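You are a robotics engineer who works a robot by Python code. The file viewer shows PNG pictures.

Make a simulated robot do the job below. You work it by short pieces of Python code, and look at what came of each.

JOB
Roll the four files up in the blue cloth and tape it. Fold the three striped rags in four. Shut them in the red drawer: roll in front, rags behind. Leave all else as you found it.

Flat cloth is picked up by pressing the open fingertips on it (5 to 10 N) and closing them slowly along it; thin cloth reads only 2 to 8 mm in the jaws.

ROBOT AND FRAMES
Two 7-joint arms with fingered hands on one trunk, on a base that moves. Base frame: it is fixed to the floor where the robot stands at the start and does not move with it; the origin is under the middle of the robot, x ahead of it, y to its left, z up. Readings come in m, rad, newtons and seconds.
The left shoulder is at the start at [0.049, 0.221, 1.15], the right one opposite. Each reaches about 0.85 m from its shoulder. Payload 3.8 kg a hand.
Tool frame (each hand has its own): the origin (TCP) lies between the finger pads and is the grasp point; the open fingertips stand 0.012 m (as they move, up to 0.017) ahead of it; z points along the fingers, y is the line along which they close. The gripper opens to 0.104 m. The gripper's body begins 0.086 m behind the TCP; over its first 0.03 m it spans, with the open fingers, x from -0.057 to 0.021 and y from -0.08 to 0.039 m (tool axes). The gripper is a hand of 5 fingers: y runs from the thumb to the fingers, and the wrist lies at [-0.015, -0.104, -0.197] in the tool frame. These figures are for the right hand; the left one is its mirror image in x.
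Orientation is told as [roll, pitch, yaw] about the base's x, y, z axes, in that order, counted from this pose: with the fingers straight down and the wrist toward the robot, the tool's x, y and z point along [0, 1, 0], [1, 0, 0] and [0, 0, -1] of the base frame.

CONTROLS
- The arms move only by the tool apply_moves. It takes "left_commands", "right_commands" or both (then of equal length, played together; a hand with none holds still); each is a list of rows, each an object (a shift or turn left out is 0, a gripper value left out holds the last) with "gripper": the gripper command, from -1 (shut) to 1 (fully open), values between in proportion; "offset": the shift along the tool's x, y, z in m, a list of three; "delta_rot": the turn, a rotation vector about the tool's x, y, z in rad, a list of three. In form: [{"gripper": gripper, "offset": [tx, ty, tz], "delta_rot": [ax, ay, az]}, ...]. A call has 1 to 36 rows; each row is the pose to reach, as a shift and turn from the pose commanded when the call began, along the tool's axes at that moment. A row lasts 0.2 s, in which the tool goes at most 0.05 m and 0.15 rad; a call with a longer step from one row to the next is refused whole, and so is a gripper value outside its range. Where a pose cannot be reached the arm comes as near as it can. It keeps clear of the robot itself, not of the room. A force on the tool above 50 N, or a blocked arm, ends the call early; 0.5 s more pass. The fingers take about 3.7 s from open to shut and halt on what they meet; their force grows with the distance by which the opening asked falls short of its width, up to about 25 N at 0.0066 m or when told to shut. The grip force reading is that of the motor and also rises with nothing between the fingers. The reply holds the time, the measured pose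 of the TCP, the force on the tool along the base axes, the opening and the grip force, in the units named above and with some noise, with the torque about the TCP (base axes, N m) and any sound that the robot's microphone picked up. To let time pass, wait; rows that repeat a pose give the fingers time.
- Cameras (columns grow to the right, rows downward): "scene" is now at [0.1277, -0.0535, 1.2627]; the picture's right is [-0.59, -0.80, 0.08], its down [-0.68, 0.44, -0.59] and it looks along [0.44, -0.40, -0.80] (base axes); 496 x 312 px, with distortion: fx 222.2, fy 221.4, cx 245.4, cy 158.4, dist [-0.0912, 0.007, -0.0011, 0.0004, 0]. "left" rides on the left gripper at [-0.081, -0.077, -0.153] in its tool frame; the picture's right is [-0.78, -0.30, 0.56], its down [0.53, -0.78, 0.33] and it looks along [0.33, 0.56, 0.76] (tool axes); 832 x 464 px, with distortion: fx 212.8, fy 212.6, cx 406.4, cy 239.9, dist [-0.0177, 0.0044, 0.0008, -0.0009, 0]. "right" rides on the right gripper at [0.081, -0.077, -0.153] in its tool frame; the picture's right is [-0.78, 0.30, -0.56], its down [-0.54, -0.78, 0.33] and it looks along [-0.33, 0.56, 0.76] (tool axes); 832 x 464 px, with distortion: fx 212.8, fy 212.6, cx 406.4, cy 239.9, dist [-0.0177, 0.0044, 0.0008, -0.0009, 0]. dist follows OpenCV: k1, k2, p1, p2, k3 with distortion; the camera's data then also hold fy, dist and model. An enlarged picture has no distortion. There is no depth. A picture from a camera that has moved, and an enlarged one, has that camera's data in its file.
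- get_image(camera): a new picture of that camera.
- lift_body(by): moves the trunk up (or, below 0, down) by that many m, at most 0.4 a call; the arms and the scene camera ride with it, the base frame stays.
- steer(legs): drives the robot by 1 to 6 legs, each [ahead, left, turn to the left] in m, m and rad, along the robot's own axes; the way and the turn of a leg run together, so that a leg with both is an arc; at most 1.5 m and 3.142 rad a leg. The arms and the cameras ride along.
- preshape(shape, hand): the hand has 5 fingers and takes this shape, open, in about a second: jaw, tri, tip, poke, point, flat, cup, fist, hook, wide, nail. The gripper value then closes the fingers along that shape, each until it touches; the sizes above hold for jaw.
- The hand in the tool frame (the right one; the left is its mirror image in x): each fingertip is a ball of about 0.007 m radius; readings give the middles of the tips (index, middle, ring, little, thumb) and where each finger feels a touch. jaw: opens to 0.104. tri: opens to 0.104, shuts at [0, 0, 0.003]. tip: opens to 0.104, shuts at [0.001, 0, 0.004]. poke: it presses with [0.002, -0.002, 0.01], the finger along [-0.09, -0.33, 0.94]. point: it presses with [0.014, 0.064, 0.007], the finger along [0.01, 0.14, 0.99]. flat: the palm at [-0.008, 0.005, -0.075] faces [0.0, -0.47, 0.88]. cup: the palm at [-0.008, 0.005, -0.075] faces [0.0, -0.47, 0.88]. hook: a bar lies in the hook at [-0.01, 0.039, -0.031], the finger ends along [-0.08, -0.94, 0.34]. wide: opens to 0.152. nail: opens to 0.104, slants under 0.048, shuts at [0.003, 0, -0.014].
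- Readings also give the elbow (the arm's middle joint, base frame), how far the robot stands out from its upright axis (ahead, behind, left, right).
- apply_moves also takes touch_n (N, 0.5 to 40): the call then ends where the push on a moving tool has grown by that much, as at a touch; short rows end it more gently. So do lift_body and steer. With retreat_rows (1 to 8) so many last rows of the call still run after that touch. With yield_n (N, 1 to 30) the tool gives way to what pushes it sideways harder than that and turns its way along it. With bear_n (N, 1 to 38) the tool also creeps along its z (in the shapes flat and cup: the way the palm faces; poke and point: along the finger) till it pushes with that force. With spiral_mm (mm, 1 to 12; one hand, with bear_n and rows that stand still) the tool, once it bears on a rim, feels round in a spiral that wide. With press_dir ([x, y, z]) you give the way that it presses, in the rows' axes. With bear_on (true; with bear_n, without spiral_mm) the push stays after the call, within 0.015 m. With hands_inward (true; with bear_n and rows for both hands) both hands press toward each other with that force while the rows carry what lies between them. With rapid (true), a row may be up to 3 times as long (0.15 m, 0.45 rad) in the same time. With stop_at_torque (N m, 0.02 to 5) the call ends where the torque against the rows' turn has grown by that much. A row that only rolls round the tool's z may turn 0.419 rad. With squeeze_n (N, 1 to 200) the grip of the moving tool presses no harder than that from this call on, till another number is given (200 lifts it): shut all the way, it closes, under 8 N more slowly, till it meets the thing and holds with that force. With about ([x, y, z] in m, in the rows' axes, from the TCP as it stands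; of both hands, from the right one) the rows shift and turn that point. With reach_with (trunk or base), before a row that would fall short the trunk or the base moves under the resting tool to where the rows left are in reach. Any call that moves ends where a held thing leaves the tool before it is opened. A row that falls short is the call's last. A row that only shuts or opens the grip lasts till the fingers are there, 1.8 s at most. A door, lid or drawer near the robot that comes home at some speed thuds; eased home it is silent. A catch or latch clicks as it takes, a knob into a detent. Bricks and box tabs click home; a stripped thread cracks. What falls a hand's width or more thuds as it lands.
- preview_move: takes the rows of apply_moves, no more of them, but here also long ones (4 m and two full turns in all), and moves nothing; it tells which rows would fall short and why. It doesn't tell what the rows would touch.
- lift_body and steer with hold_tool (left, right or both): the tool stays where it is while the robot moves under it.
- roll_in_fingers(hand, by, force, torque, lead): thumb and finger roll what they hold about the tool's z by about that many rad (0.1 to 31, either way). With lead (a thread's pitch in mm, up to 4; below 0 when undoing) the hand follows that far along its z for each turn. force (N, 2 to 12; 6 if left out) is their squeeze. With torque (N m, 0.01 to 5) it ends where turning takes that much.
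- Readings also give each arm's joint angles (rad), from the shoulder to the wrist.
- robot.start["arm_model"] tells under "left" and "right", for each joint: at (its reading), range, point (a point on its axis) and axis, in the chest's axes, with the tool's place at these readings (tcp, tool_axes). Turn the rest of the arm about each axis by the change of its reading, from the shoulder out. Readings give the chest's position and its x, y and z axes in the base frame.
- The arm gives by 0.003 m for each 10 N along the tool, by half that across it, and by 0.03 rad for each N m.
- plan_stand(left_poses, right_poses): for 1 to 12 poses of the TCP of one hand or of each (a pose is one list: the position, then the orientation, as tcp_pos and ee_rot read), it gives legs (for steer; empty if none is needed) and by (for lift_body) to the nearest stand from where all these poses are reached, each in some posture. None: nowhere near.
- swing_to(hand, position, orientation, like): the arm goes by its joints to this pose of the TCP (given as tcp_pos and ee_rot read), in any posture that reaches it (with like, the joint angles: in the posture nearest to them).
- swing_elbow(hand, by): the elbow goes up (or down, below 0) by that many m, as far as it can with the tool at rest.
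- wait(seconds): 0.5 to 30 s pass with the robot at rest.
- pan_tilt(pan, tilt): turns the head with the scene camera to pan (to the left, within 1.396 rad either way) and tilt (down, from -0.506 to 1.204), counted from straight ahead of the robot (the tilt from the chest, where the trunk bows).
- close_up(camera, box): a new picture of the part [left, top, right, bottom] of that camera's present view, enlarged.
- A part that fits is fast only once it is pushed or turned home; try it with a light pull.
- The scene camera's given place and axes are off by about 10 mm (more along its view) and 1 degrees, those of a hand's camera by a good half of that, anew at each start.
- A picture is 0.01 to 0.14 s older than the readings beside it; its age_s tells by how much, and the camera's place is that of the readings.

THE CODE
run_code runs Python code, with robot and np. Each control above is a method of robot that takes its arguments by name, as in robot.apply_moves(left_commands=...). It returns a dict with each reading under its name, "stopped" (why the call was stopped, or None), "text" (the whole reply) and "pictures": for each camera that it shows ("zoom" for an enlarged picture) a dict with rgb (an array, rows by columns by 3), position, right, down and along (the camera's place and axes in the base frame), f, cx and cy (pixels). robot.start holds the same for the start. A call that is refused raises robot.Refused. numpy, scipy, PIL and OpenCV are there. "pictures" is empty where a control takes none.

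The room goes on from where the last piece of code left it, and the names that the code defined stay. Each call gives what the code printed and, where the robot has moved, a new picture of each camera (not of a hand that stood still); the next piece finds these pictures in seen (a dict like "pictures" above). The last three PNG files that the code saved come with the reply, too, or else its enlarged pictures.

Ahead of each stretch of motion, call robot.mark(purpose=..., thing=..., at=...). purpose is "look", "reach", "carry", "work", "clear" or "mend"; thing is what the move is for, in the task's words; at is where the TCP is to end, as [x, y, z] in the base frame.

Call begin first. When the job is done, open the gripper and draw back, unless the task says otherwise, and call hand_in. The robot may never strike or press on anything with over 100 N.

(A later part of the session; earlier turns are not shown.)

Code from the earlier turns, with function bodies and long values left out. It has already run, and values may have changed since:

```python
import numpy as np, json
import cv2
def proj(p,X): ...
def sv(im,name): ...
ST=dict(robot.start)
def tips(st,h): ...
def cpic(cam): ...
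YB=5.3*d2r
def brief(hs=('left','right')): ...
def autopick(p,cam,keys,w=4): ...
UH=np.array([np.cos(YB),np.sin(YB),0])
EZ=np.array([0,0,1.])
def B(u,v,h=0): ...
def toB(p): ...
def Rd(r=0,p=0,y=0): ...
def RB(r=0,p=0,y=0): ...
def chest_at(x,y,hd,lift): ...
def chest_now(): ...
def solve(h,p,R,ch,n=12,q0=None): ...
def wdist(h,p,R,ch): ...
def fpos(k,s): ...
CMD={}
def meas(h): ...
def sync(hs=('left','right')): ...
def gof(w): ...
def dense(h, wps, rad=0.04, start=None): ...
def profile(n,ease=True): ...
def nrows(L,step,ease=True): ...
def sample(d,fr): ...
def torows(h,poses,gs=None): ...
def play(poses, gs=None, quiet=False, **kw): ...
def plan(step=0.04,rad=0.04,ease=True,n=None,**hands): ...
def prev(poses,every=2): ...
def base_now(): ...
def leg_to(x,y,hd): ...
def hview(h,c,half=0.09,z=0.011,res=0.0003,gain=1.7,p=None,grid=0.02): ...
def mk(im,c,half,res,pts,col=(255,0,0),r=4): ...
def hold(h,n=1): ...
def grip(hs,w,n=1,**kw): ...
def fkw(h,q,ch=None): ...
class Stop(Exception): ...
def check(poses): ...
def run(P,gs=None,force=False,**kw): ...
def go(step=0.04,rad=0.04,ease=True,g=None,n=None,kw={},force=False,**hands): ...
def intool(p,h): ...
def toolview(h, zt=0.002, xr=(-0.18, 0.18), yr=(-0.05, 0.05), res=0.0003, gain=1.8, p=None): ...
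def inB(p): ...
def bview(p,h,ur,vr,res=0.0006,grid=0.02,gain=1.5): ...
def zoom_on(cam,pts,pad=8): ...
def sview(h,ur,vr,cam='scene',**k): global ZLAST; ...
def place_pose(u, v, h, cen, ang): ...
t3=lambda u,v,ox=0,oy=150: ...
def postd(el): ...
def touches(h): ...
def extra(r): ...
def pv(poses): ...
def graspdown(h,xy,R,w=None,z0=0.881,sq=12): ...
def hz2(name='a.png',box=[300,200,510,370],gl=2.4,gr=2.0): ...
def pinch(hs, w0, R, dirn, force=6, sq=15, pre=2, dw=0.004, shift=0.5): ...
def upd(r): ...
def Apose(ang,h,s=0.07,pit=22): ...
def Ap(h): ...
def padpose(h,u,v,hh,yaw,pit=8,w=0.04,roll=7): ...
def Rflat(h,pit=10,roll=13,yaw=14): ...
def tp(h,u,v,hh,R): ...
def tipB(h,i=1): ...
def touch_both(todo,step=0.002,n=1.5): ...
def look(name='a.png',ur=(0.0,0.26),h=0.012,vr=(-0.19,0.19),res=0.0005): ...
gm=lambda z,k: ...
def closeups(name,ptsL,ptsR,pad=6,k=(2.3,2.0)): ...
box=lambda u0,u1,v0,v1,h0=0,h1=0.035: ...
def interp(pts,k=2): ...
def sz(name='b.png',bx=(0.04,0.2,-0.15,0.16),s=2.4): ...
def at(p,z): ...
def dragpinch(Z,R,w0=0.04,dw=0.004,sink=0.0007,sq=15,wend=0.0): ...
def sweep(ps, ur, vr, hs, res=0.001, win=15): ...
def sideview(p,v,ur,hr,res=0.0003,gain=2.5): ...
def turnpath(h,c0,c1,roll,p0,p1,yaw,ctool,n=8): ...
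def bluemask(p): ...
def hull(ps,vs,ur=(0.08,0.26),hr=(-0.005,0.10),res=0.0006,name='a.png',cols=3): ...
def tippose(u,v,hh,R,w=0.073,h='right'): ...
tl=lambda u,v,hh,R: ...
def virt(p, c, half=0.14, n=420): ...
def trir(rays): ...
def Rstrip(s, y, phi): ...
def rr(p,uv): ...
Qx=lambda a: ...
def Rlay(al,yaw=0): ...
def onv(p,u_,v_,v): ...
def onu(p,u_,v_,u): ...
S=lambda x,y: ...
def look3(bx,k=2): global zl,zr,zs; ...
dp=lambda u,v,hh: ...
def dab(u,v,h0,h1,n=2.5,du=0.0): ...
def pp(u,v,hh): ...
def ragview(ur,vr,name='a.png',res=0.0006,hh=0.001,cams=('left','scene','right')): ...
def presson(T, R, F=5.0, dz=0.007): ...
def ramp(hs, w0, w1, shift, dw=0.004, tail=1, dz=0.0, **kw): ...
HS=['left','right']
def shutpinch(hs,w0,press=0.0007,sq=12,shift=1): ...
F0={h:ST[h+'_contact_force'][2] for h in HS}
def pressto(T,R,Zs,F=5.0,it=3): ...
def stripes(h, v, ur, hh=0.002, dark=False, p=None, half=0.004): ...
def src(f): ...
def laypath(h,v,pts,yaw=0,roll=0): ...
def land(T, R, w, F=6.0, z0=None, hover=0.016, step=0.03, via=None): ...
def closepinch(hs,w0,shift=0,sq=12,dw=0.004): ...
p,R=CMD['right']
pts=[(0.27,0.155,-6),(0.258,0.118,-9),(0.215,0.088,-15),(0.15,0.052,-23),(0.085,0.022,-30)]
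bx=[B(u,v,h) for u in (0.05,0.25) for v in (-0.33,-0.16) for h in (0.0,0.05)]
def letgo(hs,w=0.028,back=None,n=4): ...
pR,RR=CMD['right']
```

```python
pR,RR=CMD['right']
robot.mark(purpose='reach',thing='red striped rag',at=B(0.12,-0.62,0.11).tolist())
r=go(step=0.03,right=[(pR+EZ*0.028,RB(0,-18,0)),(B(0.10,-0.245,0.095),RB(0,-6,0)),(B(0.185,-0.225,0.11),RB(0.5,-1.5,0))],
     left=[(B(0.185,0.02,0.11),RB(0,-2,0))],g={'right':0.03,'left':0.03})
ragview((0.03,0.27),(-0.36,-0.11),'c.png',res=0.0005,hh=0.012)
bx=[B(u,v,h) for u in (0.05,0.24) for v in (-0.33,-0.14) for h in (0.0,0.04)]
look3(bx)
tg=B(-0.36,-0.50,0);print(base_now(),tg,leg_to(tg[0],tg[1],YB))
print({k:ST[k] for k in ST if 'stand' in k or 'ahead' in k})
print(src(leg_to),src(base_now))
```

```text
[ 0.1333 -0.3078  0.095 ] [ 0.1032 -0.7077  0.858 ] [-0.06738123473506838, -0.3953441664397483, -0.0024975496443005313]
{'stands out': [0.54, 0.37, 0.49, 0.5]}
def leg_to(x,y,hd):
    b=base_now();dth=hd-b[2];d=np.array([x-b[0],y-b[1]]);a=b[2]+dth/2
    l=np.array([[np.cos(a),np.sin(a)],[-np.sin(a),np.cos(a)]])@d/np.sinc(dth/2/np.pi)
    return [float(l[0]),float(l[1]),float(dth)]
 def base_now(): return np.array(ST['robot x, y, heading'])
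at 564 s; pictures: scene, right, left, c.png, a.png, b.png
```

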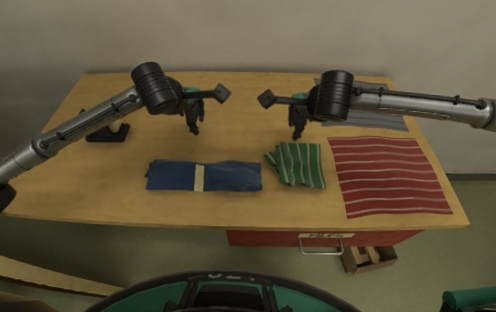

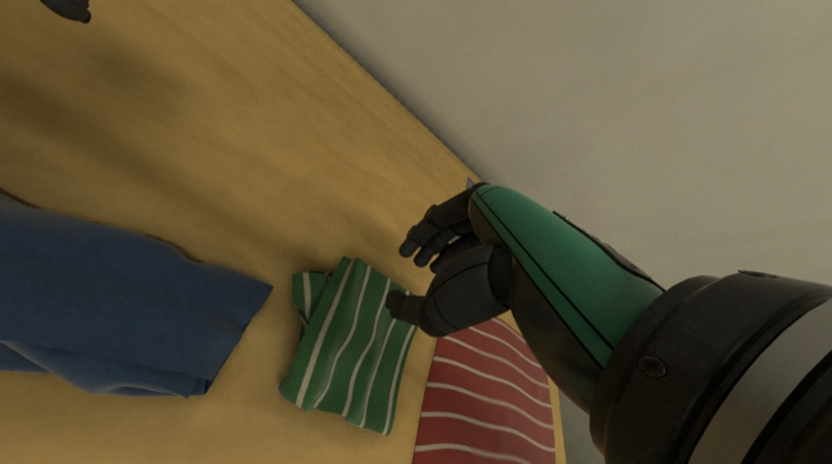

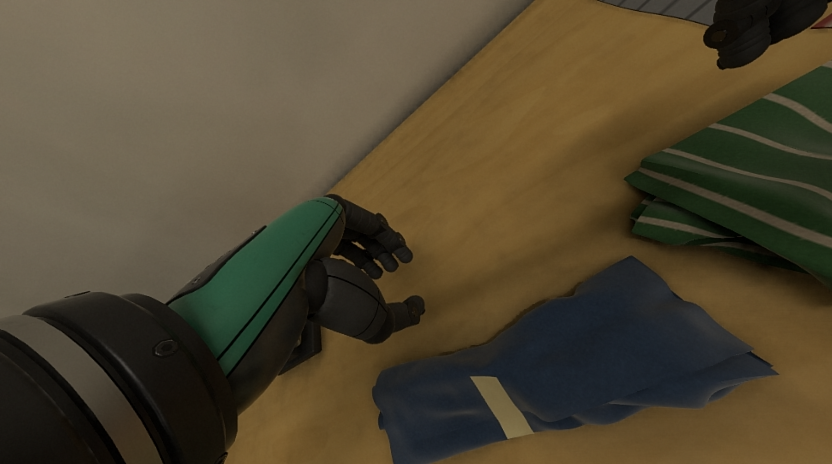

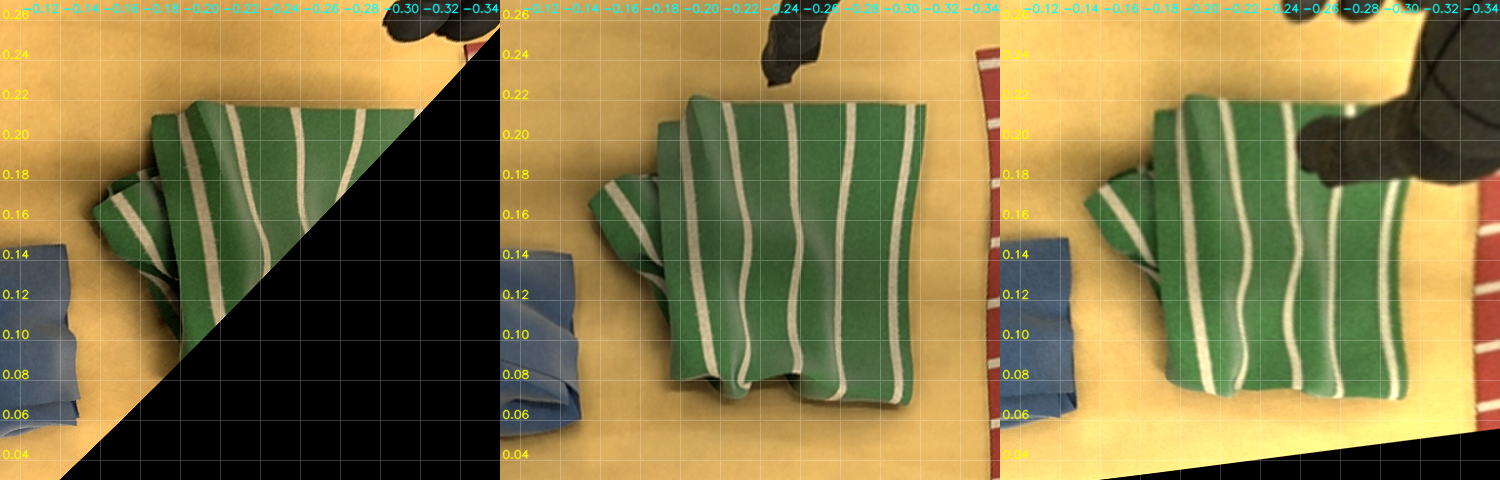

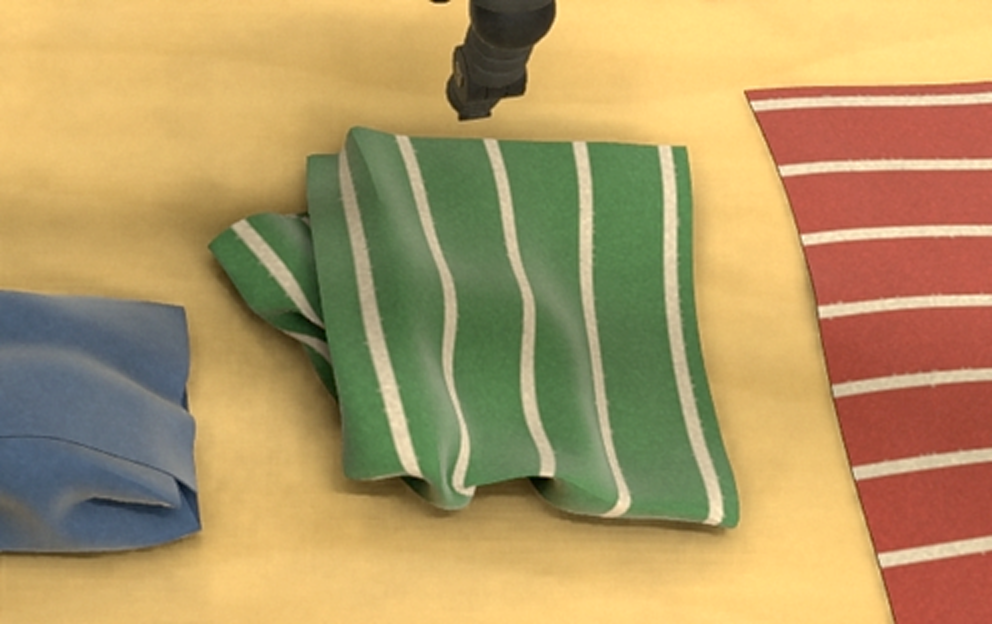

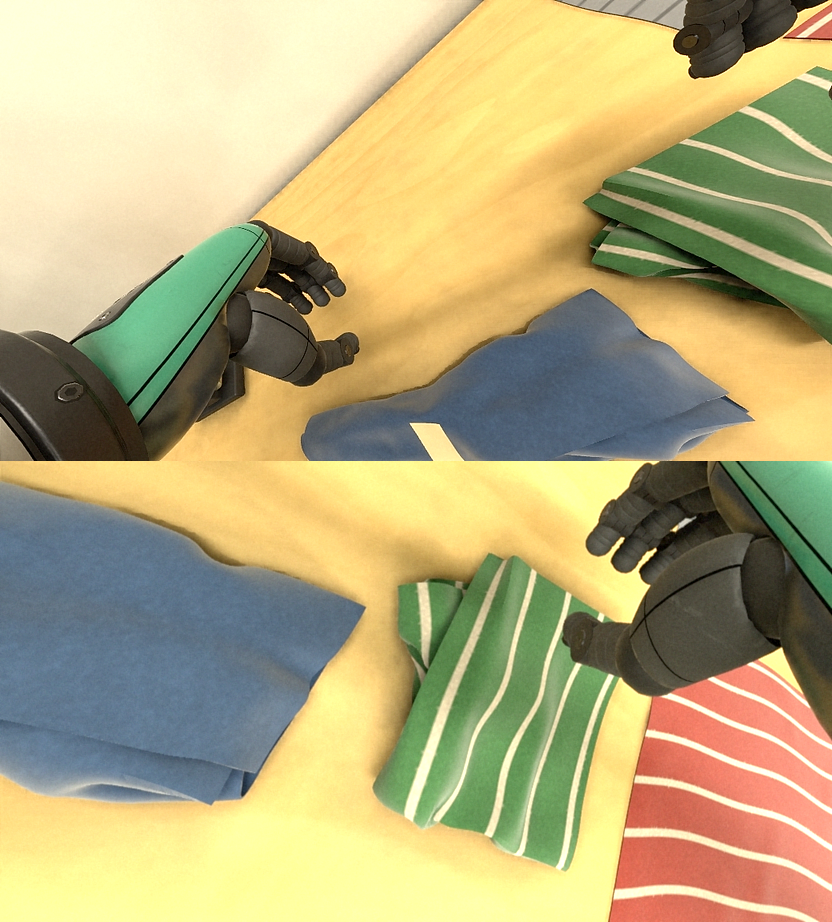

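```python
p0=robot.start['pictures']['scene']
im=cv2.resize(gm(p0,1.8),None,fx=3,fy=3,interpolation=cv2.INTER_CUBIC).copy()
for x in np.arange(-0.3,0.61,0.1):
    for y in np.arange(-1.3,-0.59,0.1):
        uv=proj(p0,[x,y,0])[0]*3
        if 0<uv[0]<1488 and 0<uv[1]<936:
            cv2.circle(im,(int(uv[0]),int(uv[1])),2,(255,0,0),-1);cv2.putText(im,'%.1f,%.1f'%(x,y),(int(uv[0])+3,int(uv[1])),0,0.33,(0,0,255))
sv(im,'a.png')
```

```text
at 564 s; pictures: a.png
```

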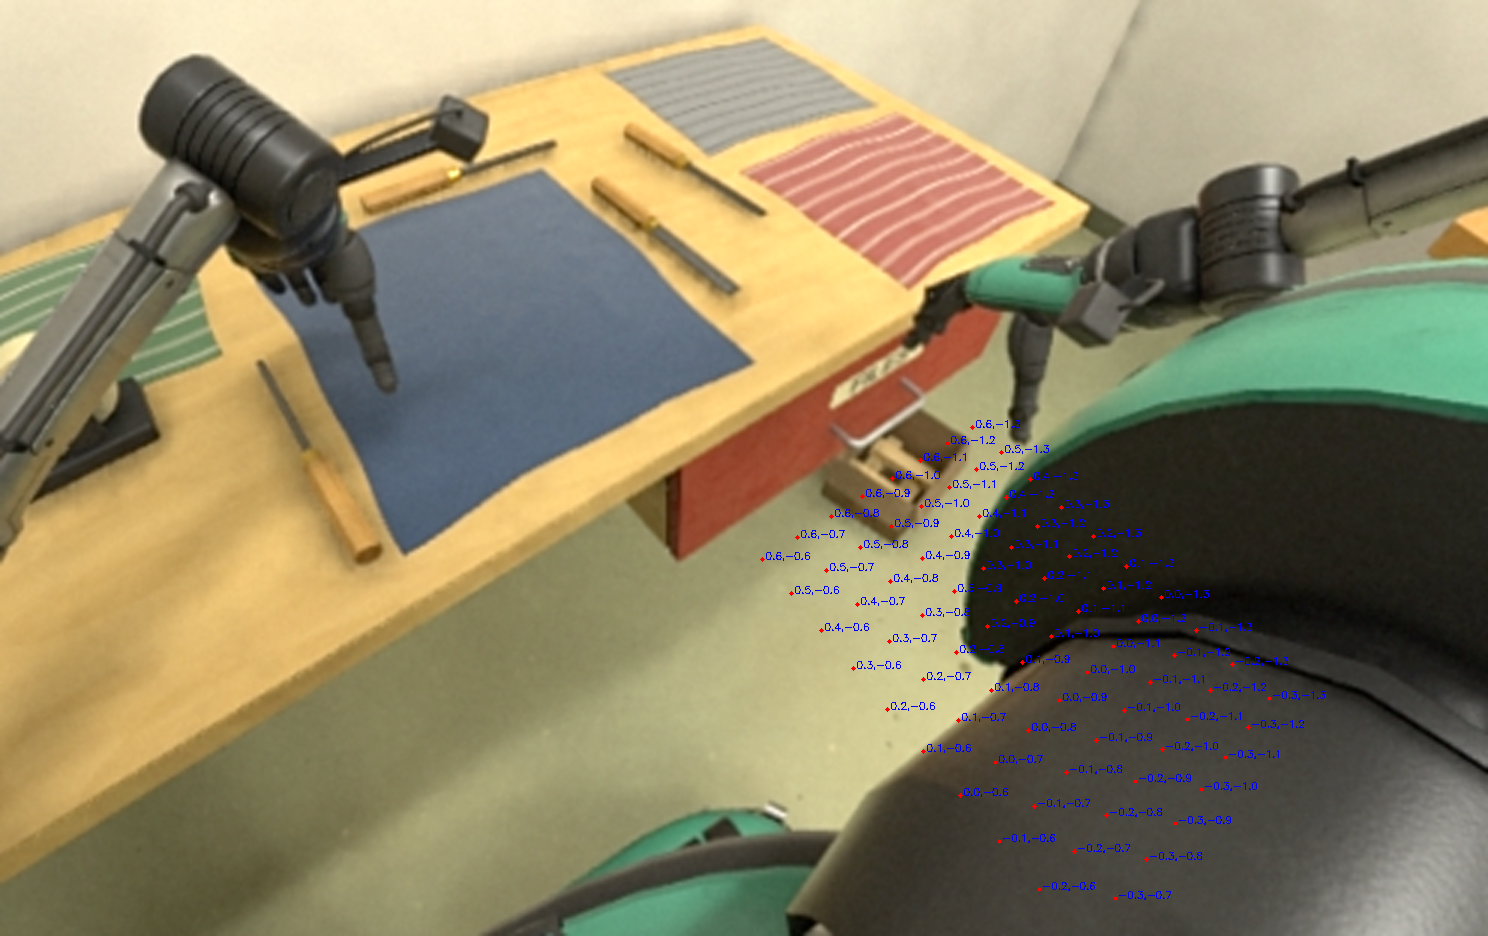

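```python
c=[]
def scan(n,v,d=0):
    if isinstance(v,dict):
        if 'rgb' in v and 'along' in v: c.append((n,v))
        elif d<2:
            for k,x in list(v.items()): scan(n+'['+repr(k)+']',x,d+1)
    elif isinstance(v,list) and d<2 and len(v)<50:
        for i,x in enumerate(v): scan(n+'[%d]'%i,x,d+1)
for n,v in list(globals().items()):
    if not n.startswith('__') and n!='c': scan(n,v)
for n,v in c:
    if v['along'][1]<-0.45 or v['along'][0]<0: print(n,np.round(v['position'],2),np.round(v['along'],2),round(v['f']))
```

```text
at 564 s; pictures: none, as the robot has not moved
```

```python
robot.mark(purpose='look',thing='floor on the way to the red striped rag',at=list(map(float,CMD['right'][0])))
r=upd(robot.pan_tilt(pan=-1.39,tilt=0.85))
pf=cpic('scene')
im=cv2.resize(gm(pf,1.8),None,fx=3,fy=3,interpolation=cv2.INTER_CUBIC).copy()
for x in np.arange(-0.6,0.61,0.1):
    for y in np.arange(-1.5,-0.59,0.1):
        uv=proj(pf,[x,y,0])[0]*3
        if 0<uv[0]<1488 and 0<uv[1]<936:
            cv2.circle(im,(int(uv[0]),int(uv[1])),2,(255,0,0),-1)
            if round(x*10)%2==0: cv2.putText(im,'%.1f,%.1f'%(x,y),(int(uv[0])+3,int(uv[1])),0,0.36,(0,0,255))
sv(im,'a.png')
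```

```text
at 566 s; pictures: scene, a.png
```

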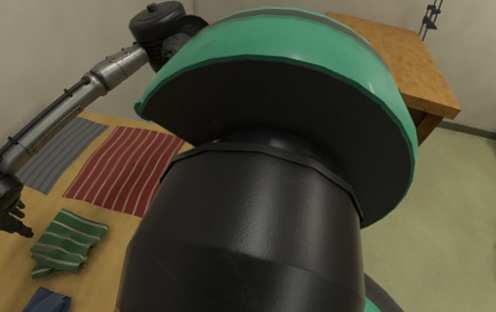

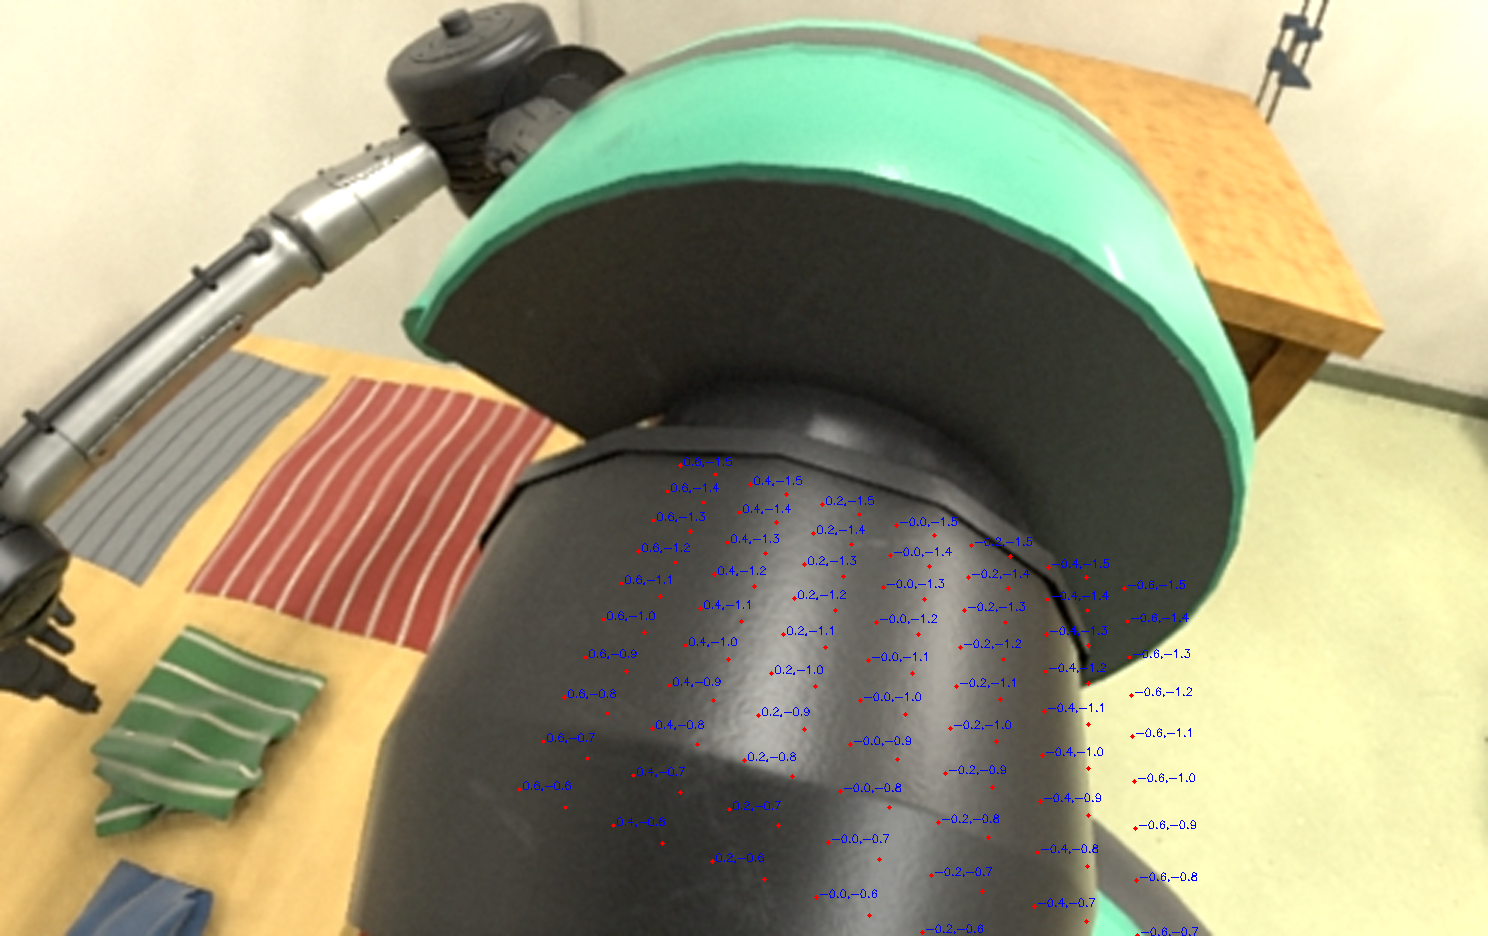

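```python
robot.mark(purpose='reach',thing='red striped rag',at=B(0.12,-0.575,0.11).tolist())
r=upd(robot.pan_tilt(pan=-0.1,tilt=0.9))
tg=B(-0.36,-0.45,0)
r=upd(robot.steer(legs=[leg_to(tg[0],tg[1],YB)]));extra(r);sync();brief()
print(base_now(),toB(np.r_[base_now()[:2],0]))
ragview((-0.05,0.30),(-0.70,-0.32),'c.png',res=0.0007,hh=0.001)
```

```text
t=570.4 stop=None
 L p=[0.5641, -0.4968, 0.9692] rpy=[-0.3 -1.7  5.3] F=[0.3, 0.1, 0.4] open=0.0311 gf=0.1 elb=[ 0.26 -0.23  1.11] q=[ 0.87  0.8  -1.03  2.08  0.52 -1.44  1.08]
 R p=[0.5849, -0.7407, 0.9675] rpy=[ 0.1 -1.9  5.3] F=[-0.1, -0.1, -0.4] open=0.0306 gf=0.1 elb=[ 0.37 -1.07  1.24] q=[ 1.55  0.89 -1.79  2.09  0.71 -1.18  1.43]
[ 0.0973 -0.6654  0.093 ] [-0.362  -0.4573 -0.858 ]
at 570 s; pictures: scene, right, left, c.png
```

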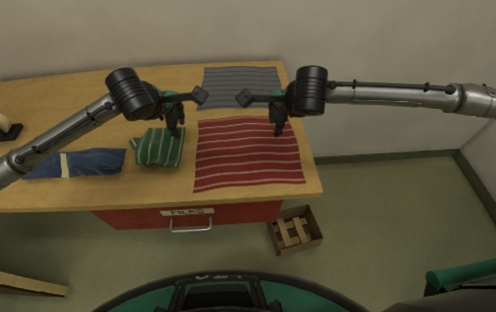

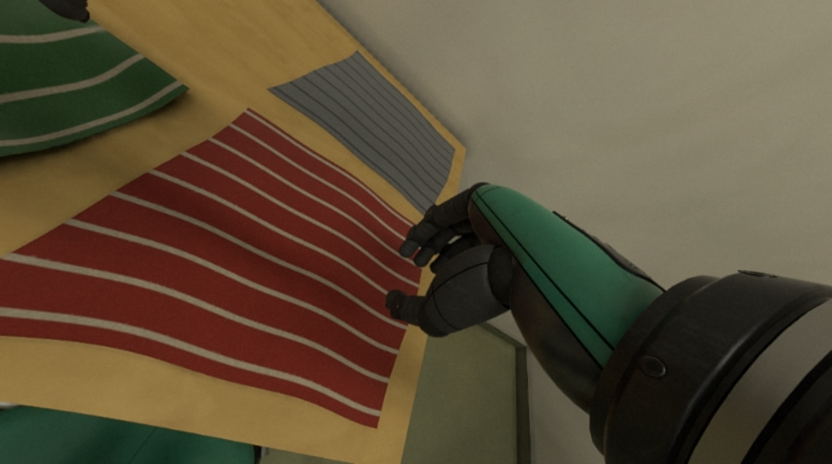

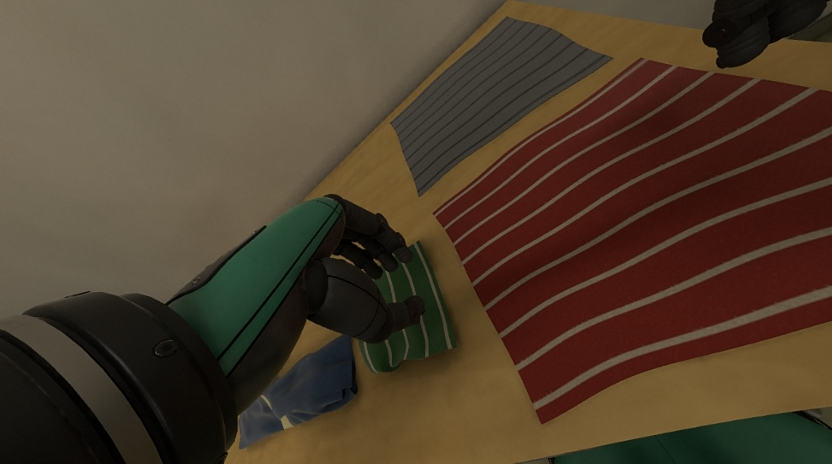

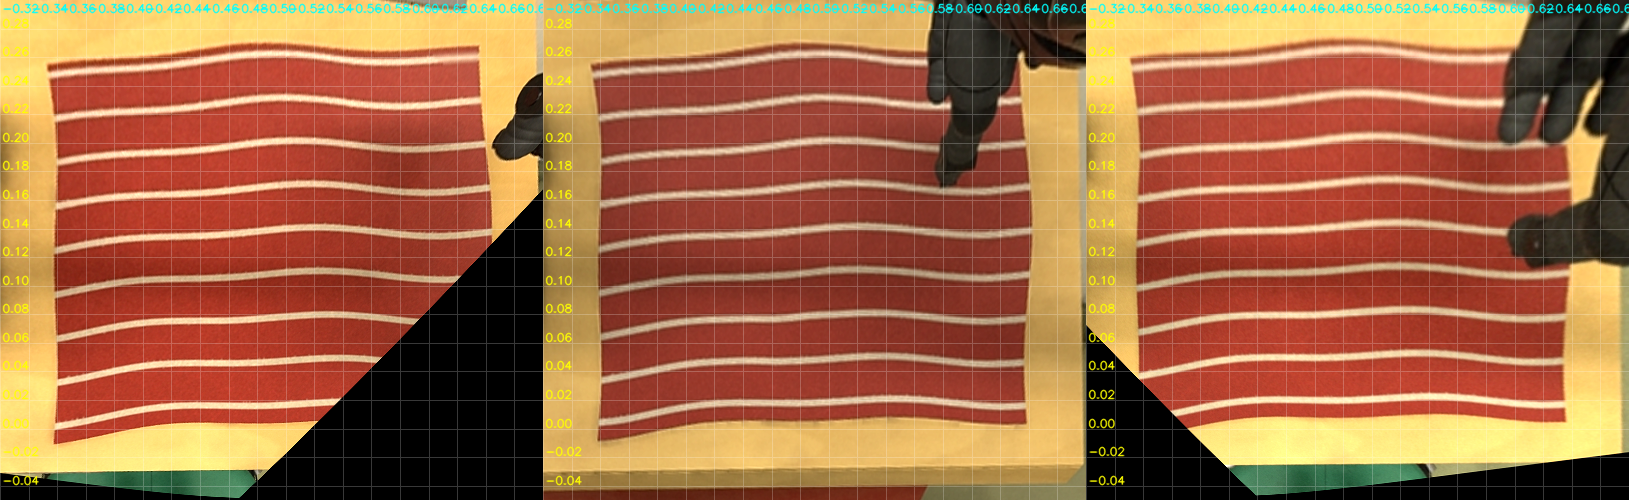

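```python
RF={'left':RB(0,-2,2),'right':RB(0.5,-1.5,2)}
robot.mark(purpose='reach',thing='red striped rag: centre line',at=B(0.13,-0.51,0.012).tolist())
Zs=land({'left':(0.1235,-0.392),'right':(0.132,-0.626)},RF,0.03,F=5.5,hover=0.012)
ragview((0.04,0.22),(-0.70,-0.32),'c.png',res=0.0007,hh=0.001)
closeups('b.png',[B(0.125+a,-0.39+b,c) for a in (-0.05,0.05) for b in (-0.04,0.04) for c in (0,0.03)],[B(0.132+a,-0.626+b,c) for a in (-0.05,0.05) for b in (-0.04,0.04) for c in (0,0.03)]);
```

```text
> stopped in row 6 (right hand): the force on the tool changed by as much as was asked; the commanded pose now lies on the row's line, as far along as the tool got
  > stopped in row 2 (left hand): the force on the tool changed by as much as was asked; the commanded pose now lies on the row's line, as far along as the tool got
{'left': 1.1, 'right': 2.0} {'left': np.float64(0.8708), 'right': np.float64(0.8728)}
{'left': 4.8, 'right': 3.1} {'left': np.float64(0.8685), 'right': np.float64(0.871)}
{'left': 4.6, 'right': 4.3} {'left': np.float64(0.8681), 'right': np.float64(0.8697)}
{'left': 7.0, 'right': 6.8} {'left': np.float64(0.8676), 'right': np.float64(0.8691)}
t=577.6 stop=None
 L p=[0.5744, -0.5558, 0.8705] rpy=[ 0.1 -2.   7.5] F=[-0.9, -1.3, 5.2] open=0.0301 gf=0.0 elb=[ 0.27 -0.29  1.07] q=[ 0.78  0.57 -1.18  1.83  0.25 -1.35  1.2 ]
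 R p=[0.6048, -0.7875, 0.8729] rpy=[ 0.4 -1.6  7.1] F=[-0.1, 0.0, 5.7] open=0.0299 gf=0.0 elb=[ 0.35 -1.08  1.2 ] q=[ 1.4   0.93 -1.87  1.91  0.54 -0.92  1.41]
[None, None, None, None, [-0.0033, -0.026, 0.0124]] [[0.1458, -0.3973, 0.0092], [0.1449, -0.3811, 0.0094], [0.1442, -0.3641, 0.0135], [0.0998, -0.393, 0.0093]]
None [[0.1536, -0.62, 0.0109], [0.1546, -0.6361, 0.0116], [0.1565, -0.652, 0.0161], [0.1092, -0.6261, 0.0114]]
at 578 s; pictures: scene, right, left, c.png, b.png
```

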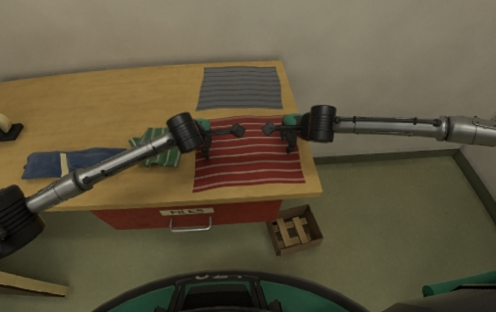

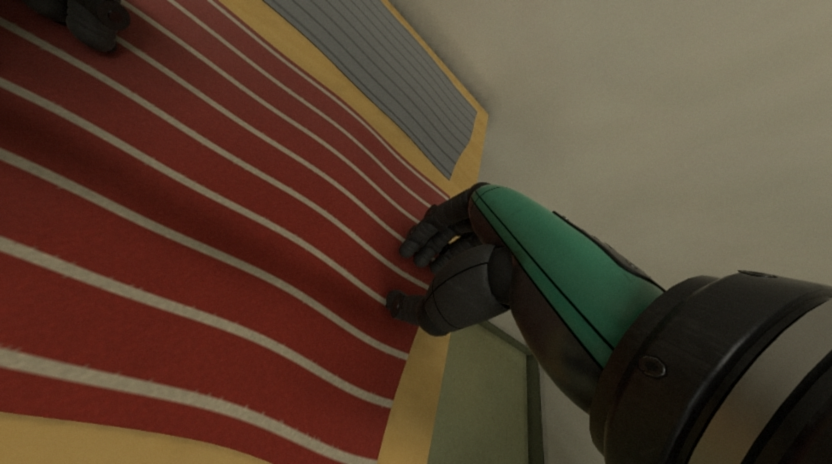

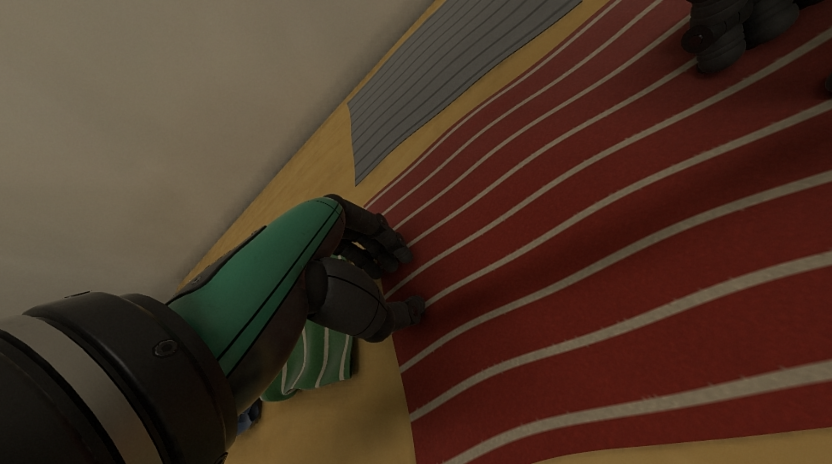

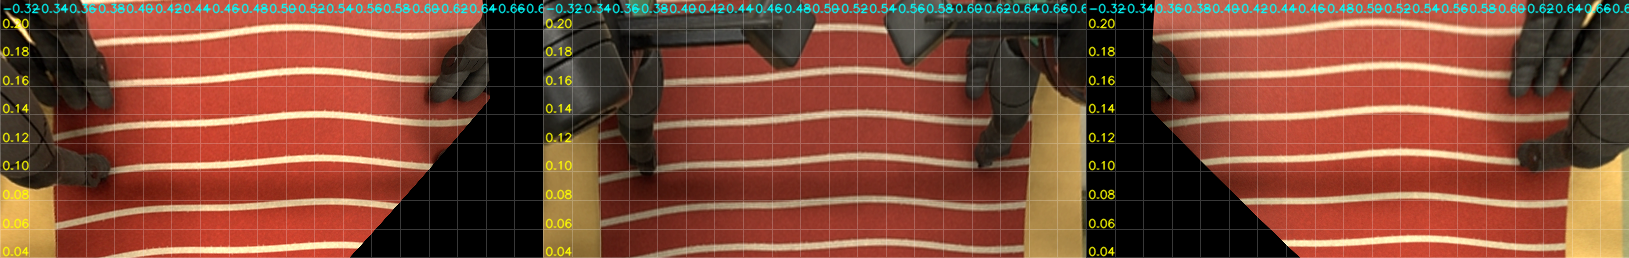

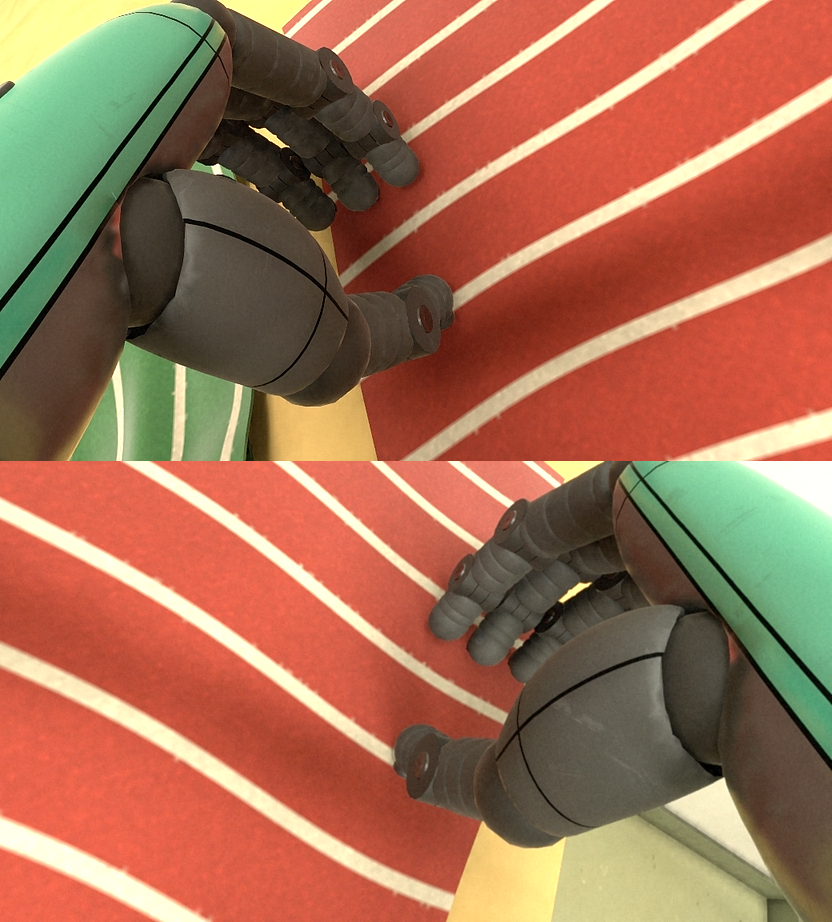

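```python
robot.mark(purpose='work',thing='red striped rag: pinch the centre line',at=B(0.13,-0.51,0.012).tolist())
closepinch(HS,0.03,dw=0.0035)
ragview((-0.03,0.29),(-0.70,-0.32),'c.png',res=0.0007,hh=0.001)
closeups('b.png',[B(0.125+a,-0.39+b,c) for a in (-0.05,0.05) for b in (-0.04,0.04) for c in (0,0.03)],[B(0.132+a,-0.626+b,c) for a in (-0.05,0.05) for b in (-0.04,0.04) for c in (0,0.03)]);
```

```text
> left_mean force: [0.2, -0.31, 2.22]
  > right_mean force: [-0.05, 0.09, 3.0]
t=580.9 stop=None
 L p=[0.5746, -0.5548, 0.8687] rpy=[ 0.1 -2.2  7.5] F=[0.3, 0.0, 2.2] open=0.0048 gf=12.0 elb=[ 0.27 -0.29  1.07] q=[ 0.78  0.57 -1.18  1.83  0.25 -1.34  1.2 ]
 R p=[0.605, -0.787, 0.871] rpy=[ 0.4 -1.8  7.1] F=[0.1, 0.5, 2.7] open=0.0080 gf=12.0 elb=[ 0.35 -1.08  1.2 ] q=[ 1.4   0.93 -1.88  1.91  0.52 -0.92  1.42]
None [[-0.0064, 0.0082, 0.0028], [0.0112, 0.0082, 0.0032], [0.0002, -0.0004, 0.0006]]
None [[0.0057, 0.0098, 0.0029], [-0.011, 0.009, 0.0023], [0.001, -0.003, 0.0003]]
at 581 s; pictures: scene, right, left, c.png, b.png
```

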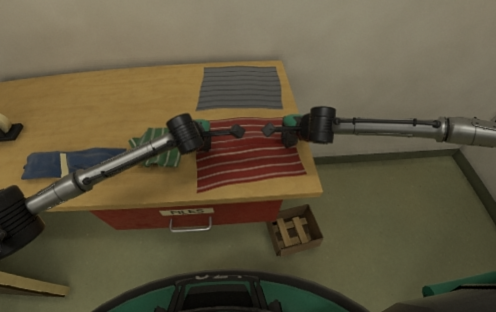

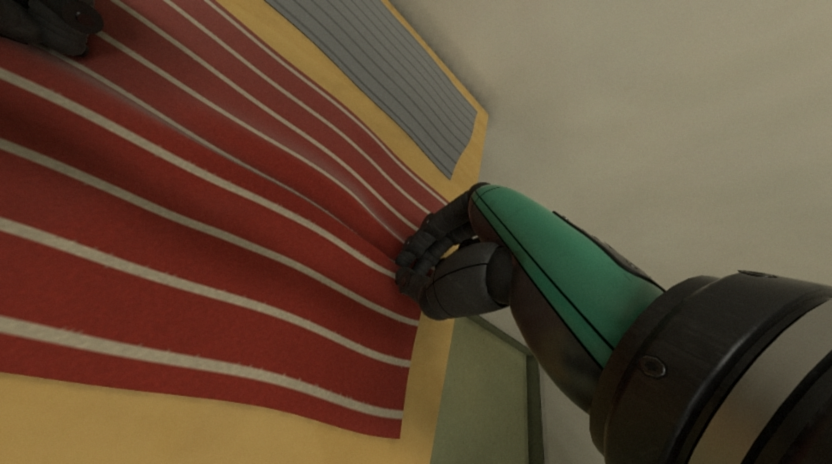

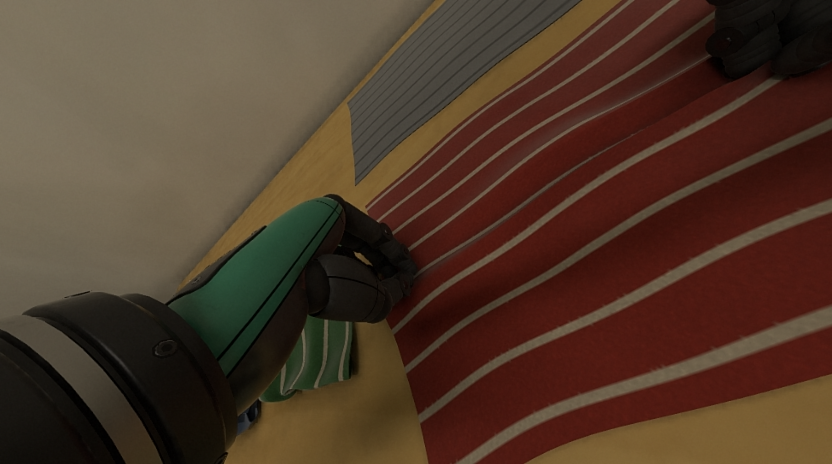

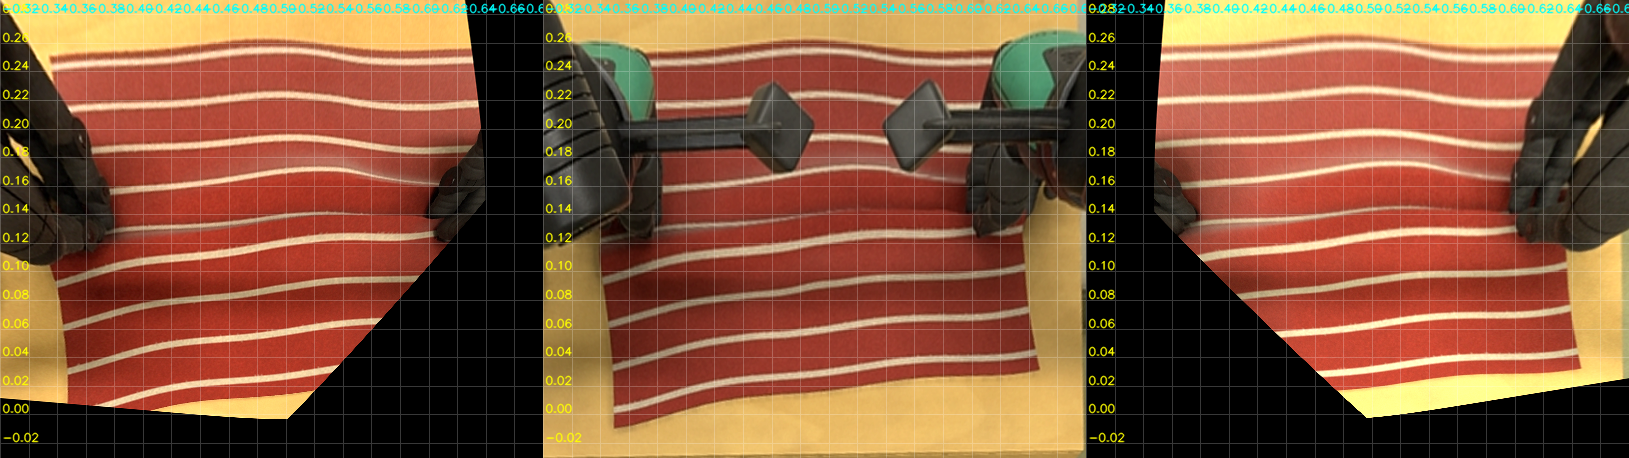

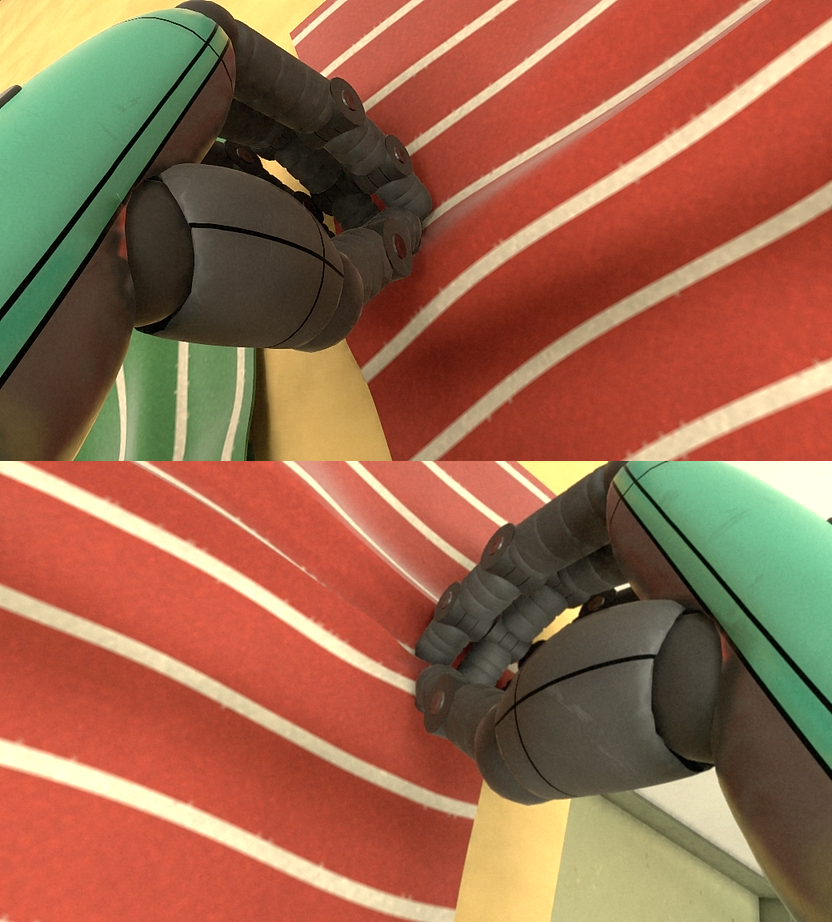

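```python
def closepinch(hs,w0,shift=0,sq=12,dw=0.004,dz=0.0):
    n=int(np.ceil((w0-0.002)/dw));ws=list(np.linspace(w0,0.002,n+1)[1:])+[0,0];P={};G={}
    for h in hs:
        p,R=CMD[h];d=-R[:,1].copy();d[2]=0;d/=np.linalg.norm(d)
        P[h]=[(p+d*0.5*shift*(w0-max(w,0.006))+EZ*dz*min(1,1.3*(w0-w)/w0),R) for w in ws];G[h]=[gof(w) for w in ws]
    r=play(P,G,squeeze_n=sq);brief(hs)
    for h in hs: print(ST[h+'_touch'],np.round((tips(ST,h)[[0,1,4]]-np.array(ST[h+'_tcp_pos']))@meas(h)[1],4).tolist())
robot.mark(purpose='mend',thing='red striped rag: left pinch slid, pinch again',at=B(0.124,-0.392,0.012).tolist())
p,R=CMD['left']
play({'left':[(p+EZ*0.006,R),(p+EZ*0.009,R)]+[(p+EZ*0.009,R)]*5},{'left':[None]+[gof(0.033)]*6})
F0['left']=ST['left_contact_force'][2]
Zs=pressto({'left':(0.125,-0.392)},RF,{'left':0.8668},F=7.5)
a=zoom_on('right',[B(0.135+a,-0.626+b,c) for a in (-0.025,0.025) for b in (-0.03,0.04) for c in (0,0.025)],2);sv(gm(a,2.4),'a.png')
closeups('b.png',[B(0.125+a,-0.39+b,c) for a in (-0.05,0.05) for b in (-0.04,0.04) for c in (0,0.03)],[B(0.132+a,-0.626+b,c) for a in (-0.05,0.05) for b in (-0.04,0.04) for c in (0,0.03)]);
```

```text
> left_mean force: [0.14, -0.16, 0.46]
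  > right_mean force: [0.28, 0.14, 3.7]
{'left': 7.9} {'left': 0.8668}
t=583.7 stop=None
 L p=[0.5764, -0.5555, 0.8703] rpy=[ 0.1 -2.   7.5] F=[-1.4, -0.4, 8.3] open=0.0325 gf=0.0 elb=[ 0.27 -0.29  1.07] q=[ 0.78  0.57 -1.18  1.83  0.25 -1.34  1.2 ]
[None, None, None, None, [-0.0031, -0.0282, 0.0113]] [[0.148, -0.3972, 0.0085], [0.148, -0.3803, 0.0092], [0.1008, -0.3914, 0.0087]]
at 584 s; pictures: scene, right, left, a.png, b.png
```

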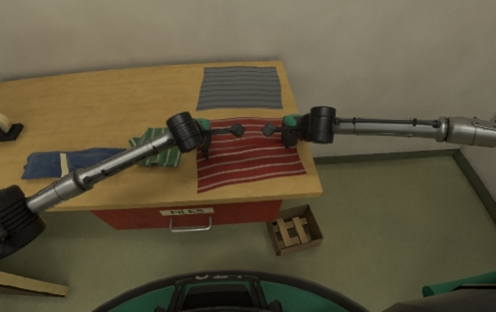

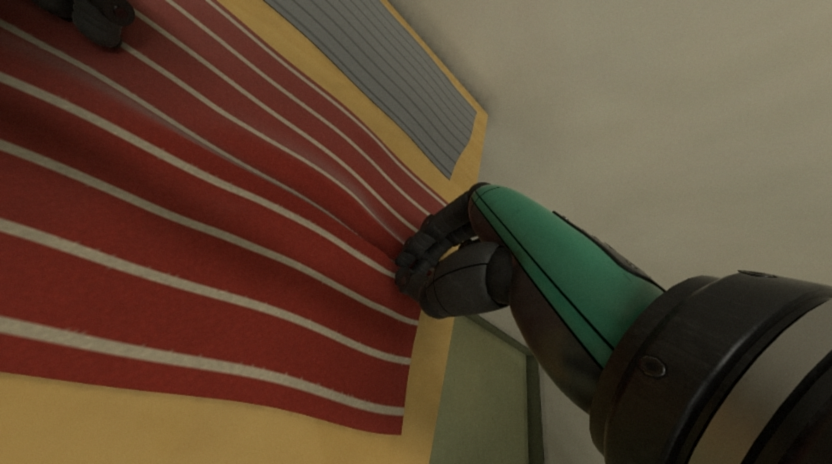

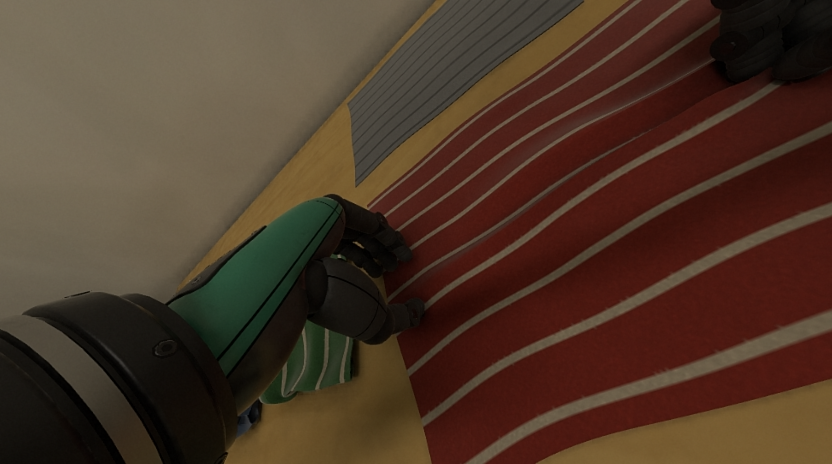

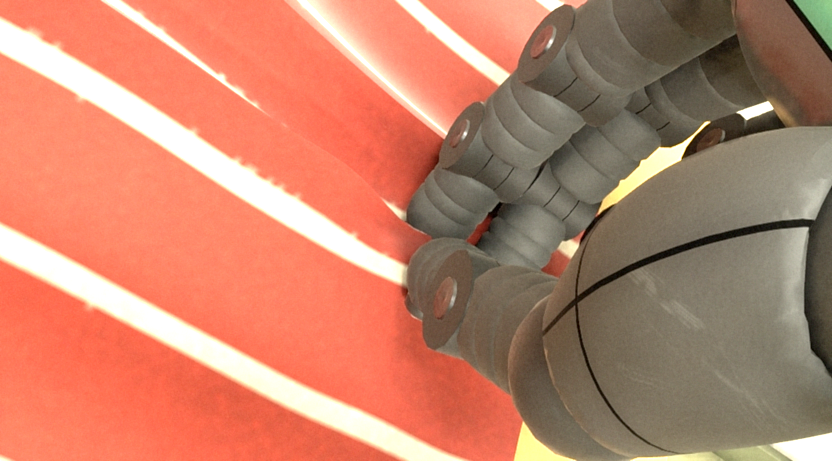

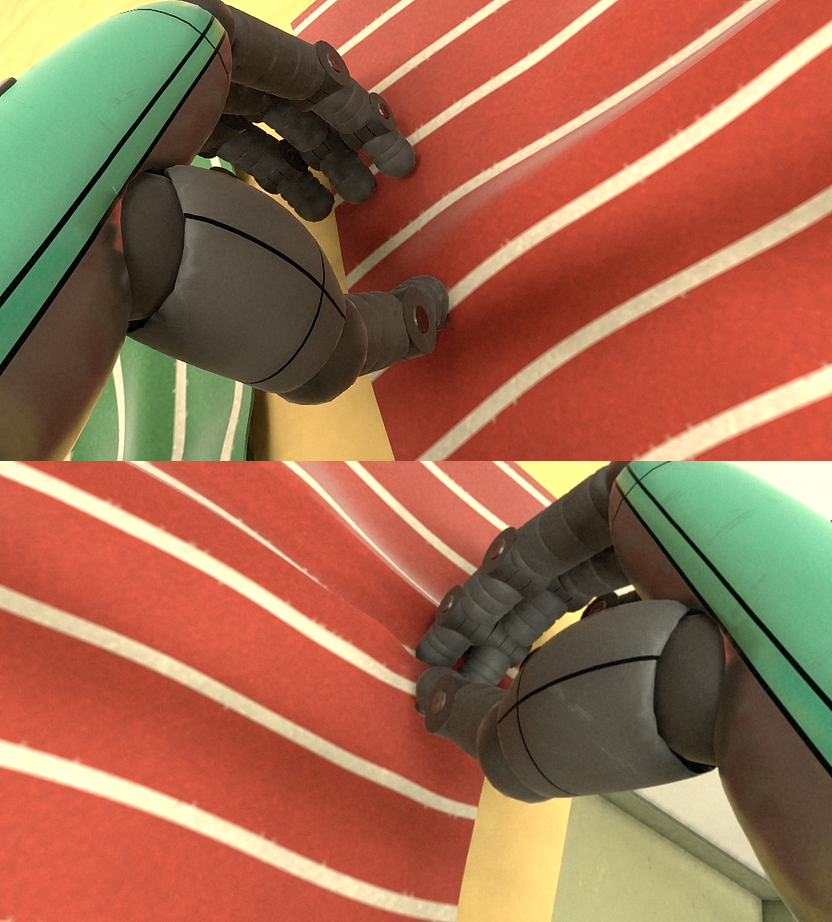

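```python
robot.mark(purpose='work',thing='red striped rag: pinch the centre line',at=B(0.125,-0.392,0.01).tolist())
closepinch(['left'],0.033,dw=0.0035,dz=-0.0012,shift=0.3)
ragview((-0.03,0.29),(-0.70,-0.32),'c.png',res=0.0007,hh=0.001)
closeups('b.png',[B(0.125+a,-0.39+b,c) for a in (-0.05,0.05) for b in (-0.04,0.04) for c in (0,0.03)],[B(0.132+a,-0.626+b,c) for a in (-0.05,0.05) for b in (-0.04,0.04) for c in (0,0.03)]);
```

```text
> left_mean force: [1.23, -0.25, 6.99]
  > right_mean force: [0.44, 0.33, 3.27]
t=586.7 stop=None
 L p=[0.5728, -0.5562, 0.8688] rpy=[ 0.  -2.5  7.5] F=[1.1, 0.3, 7.0] open=0.0080 gf=12.0 elb=[ 0.27 -0.29  1.06] q=[ 0.76  0.57 -1.18  1.84  0.23 -1.34  1.21]
None [[-0.0058, 0.0096, 0.0029], [0.0112, 0.0096, 0.003], [-0.0003, -0.0024, 0.0005]]
at 587 s; pictures: scene, left, c.png, b.png
```

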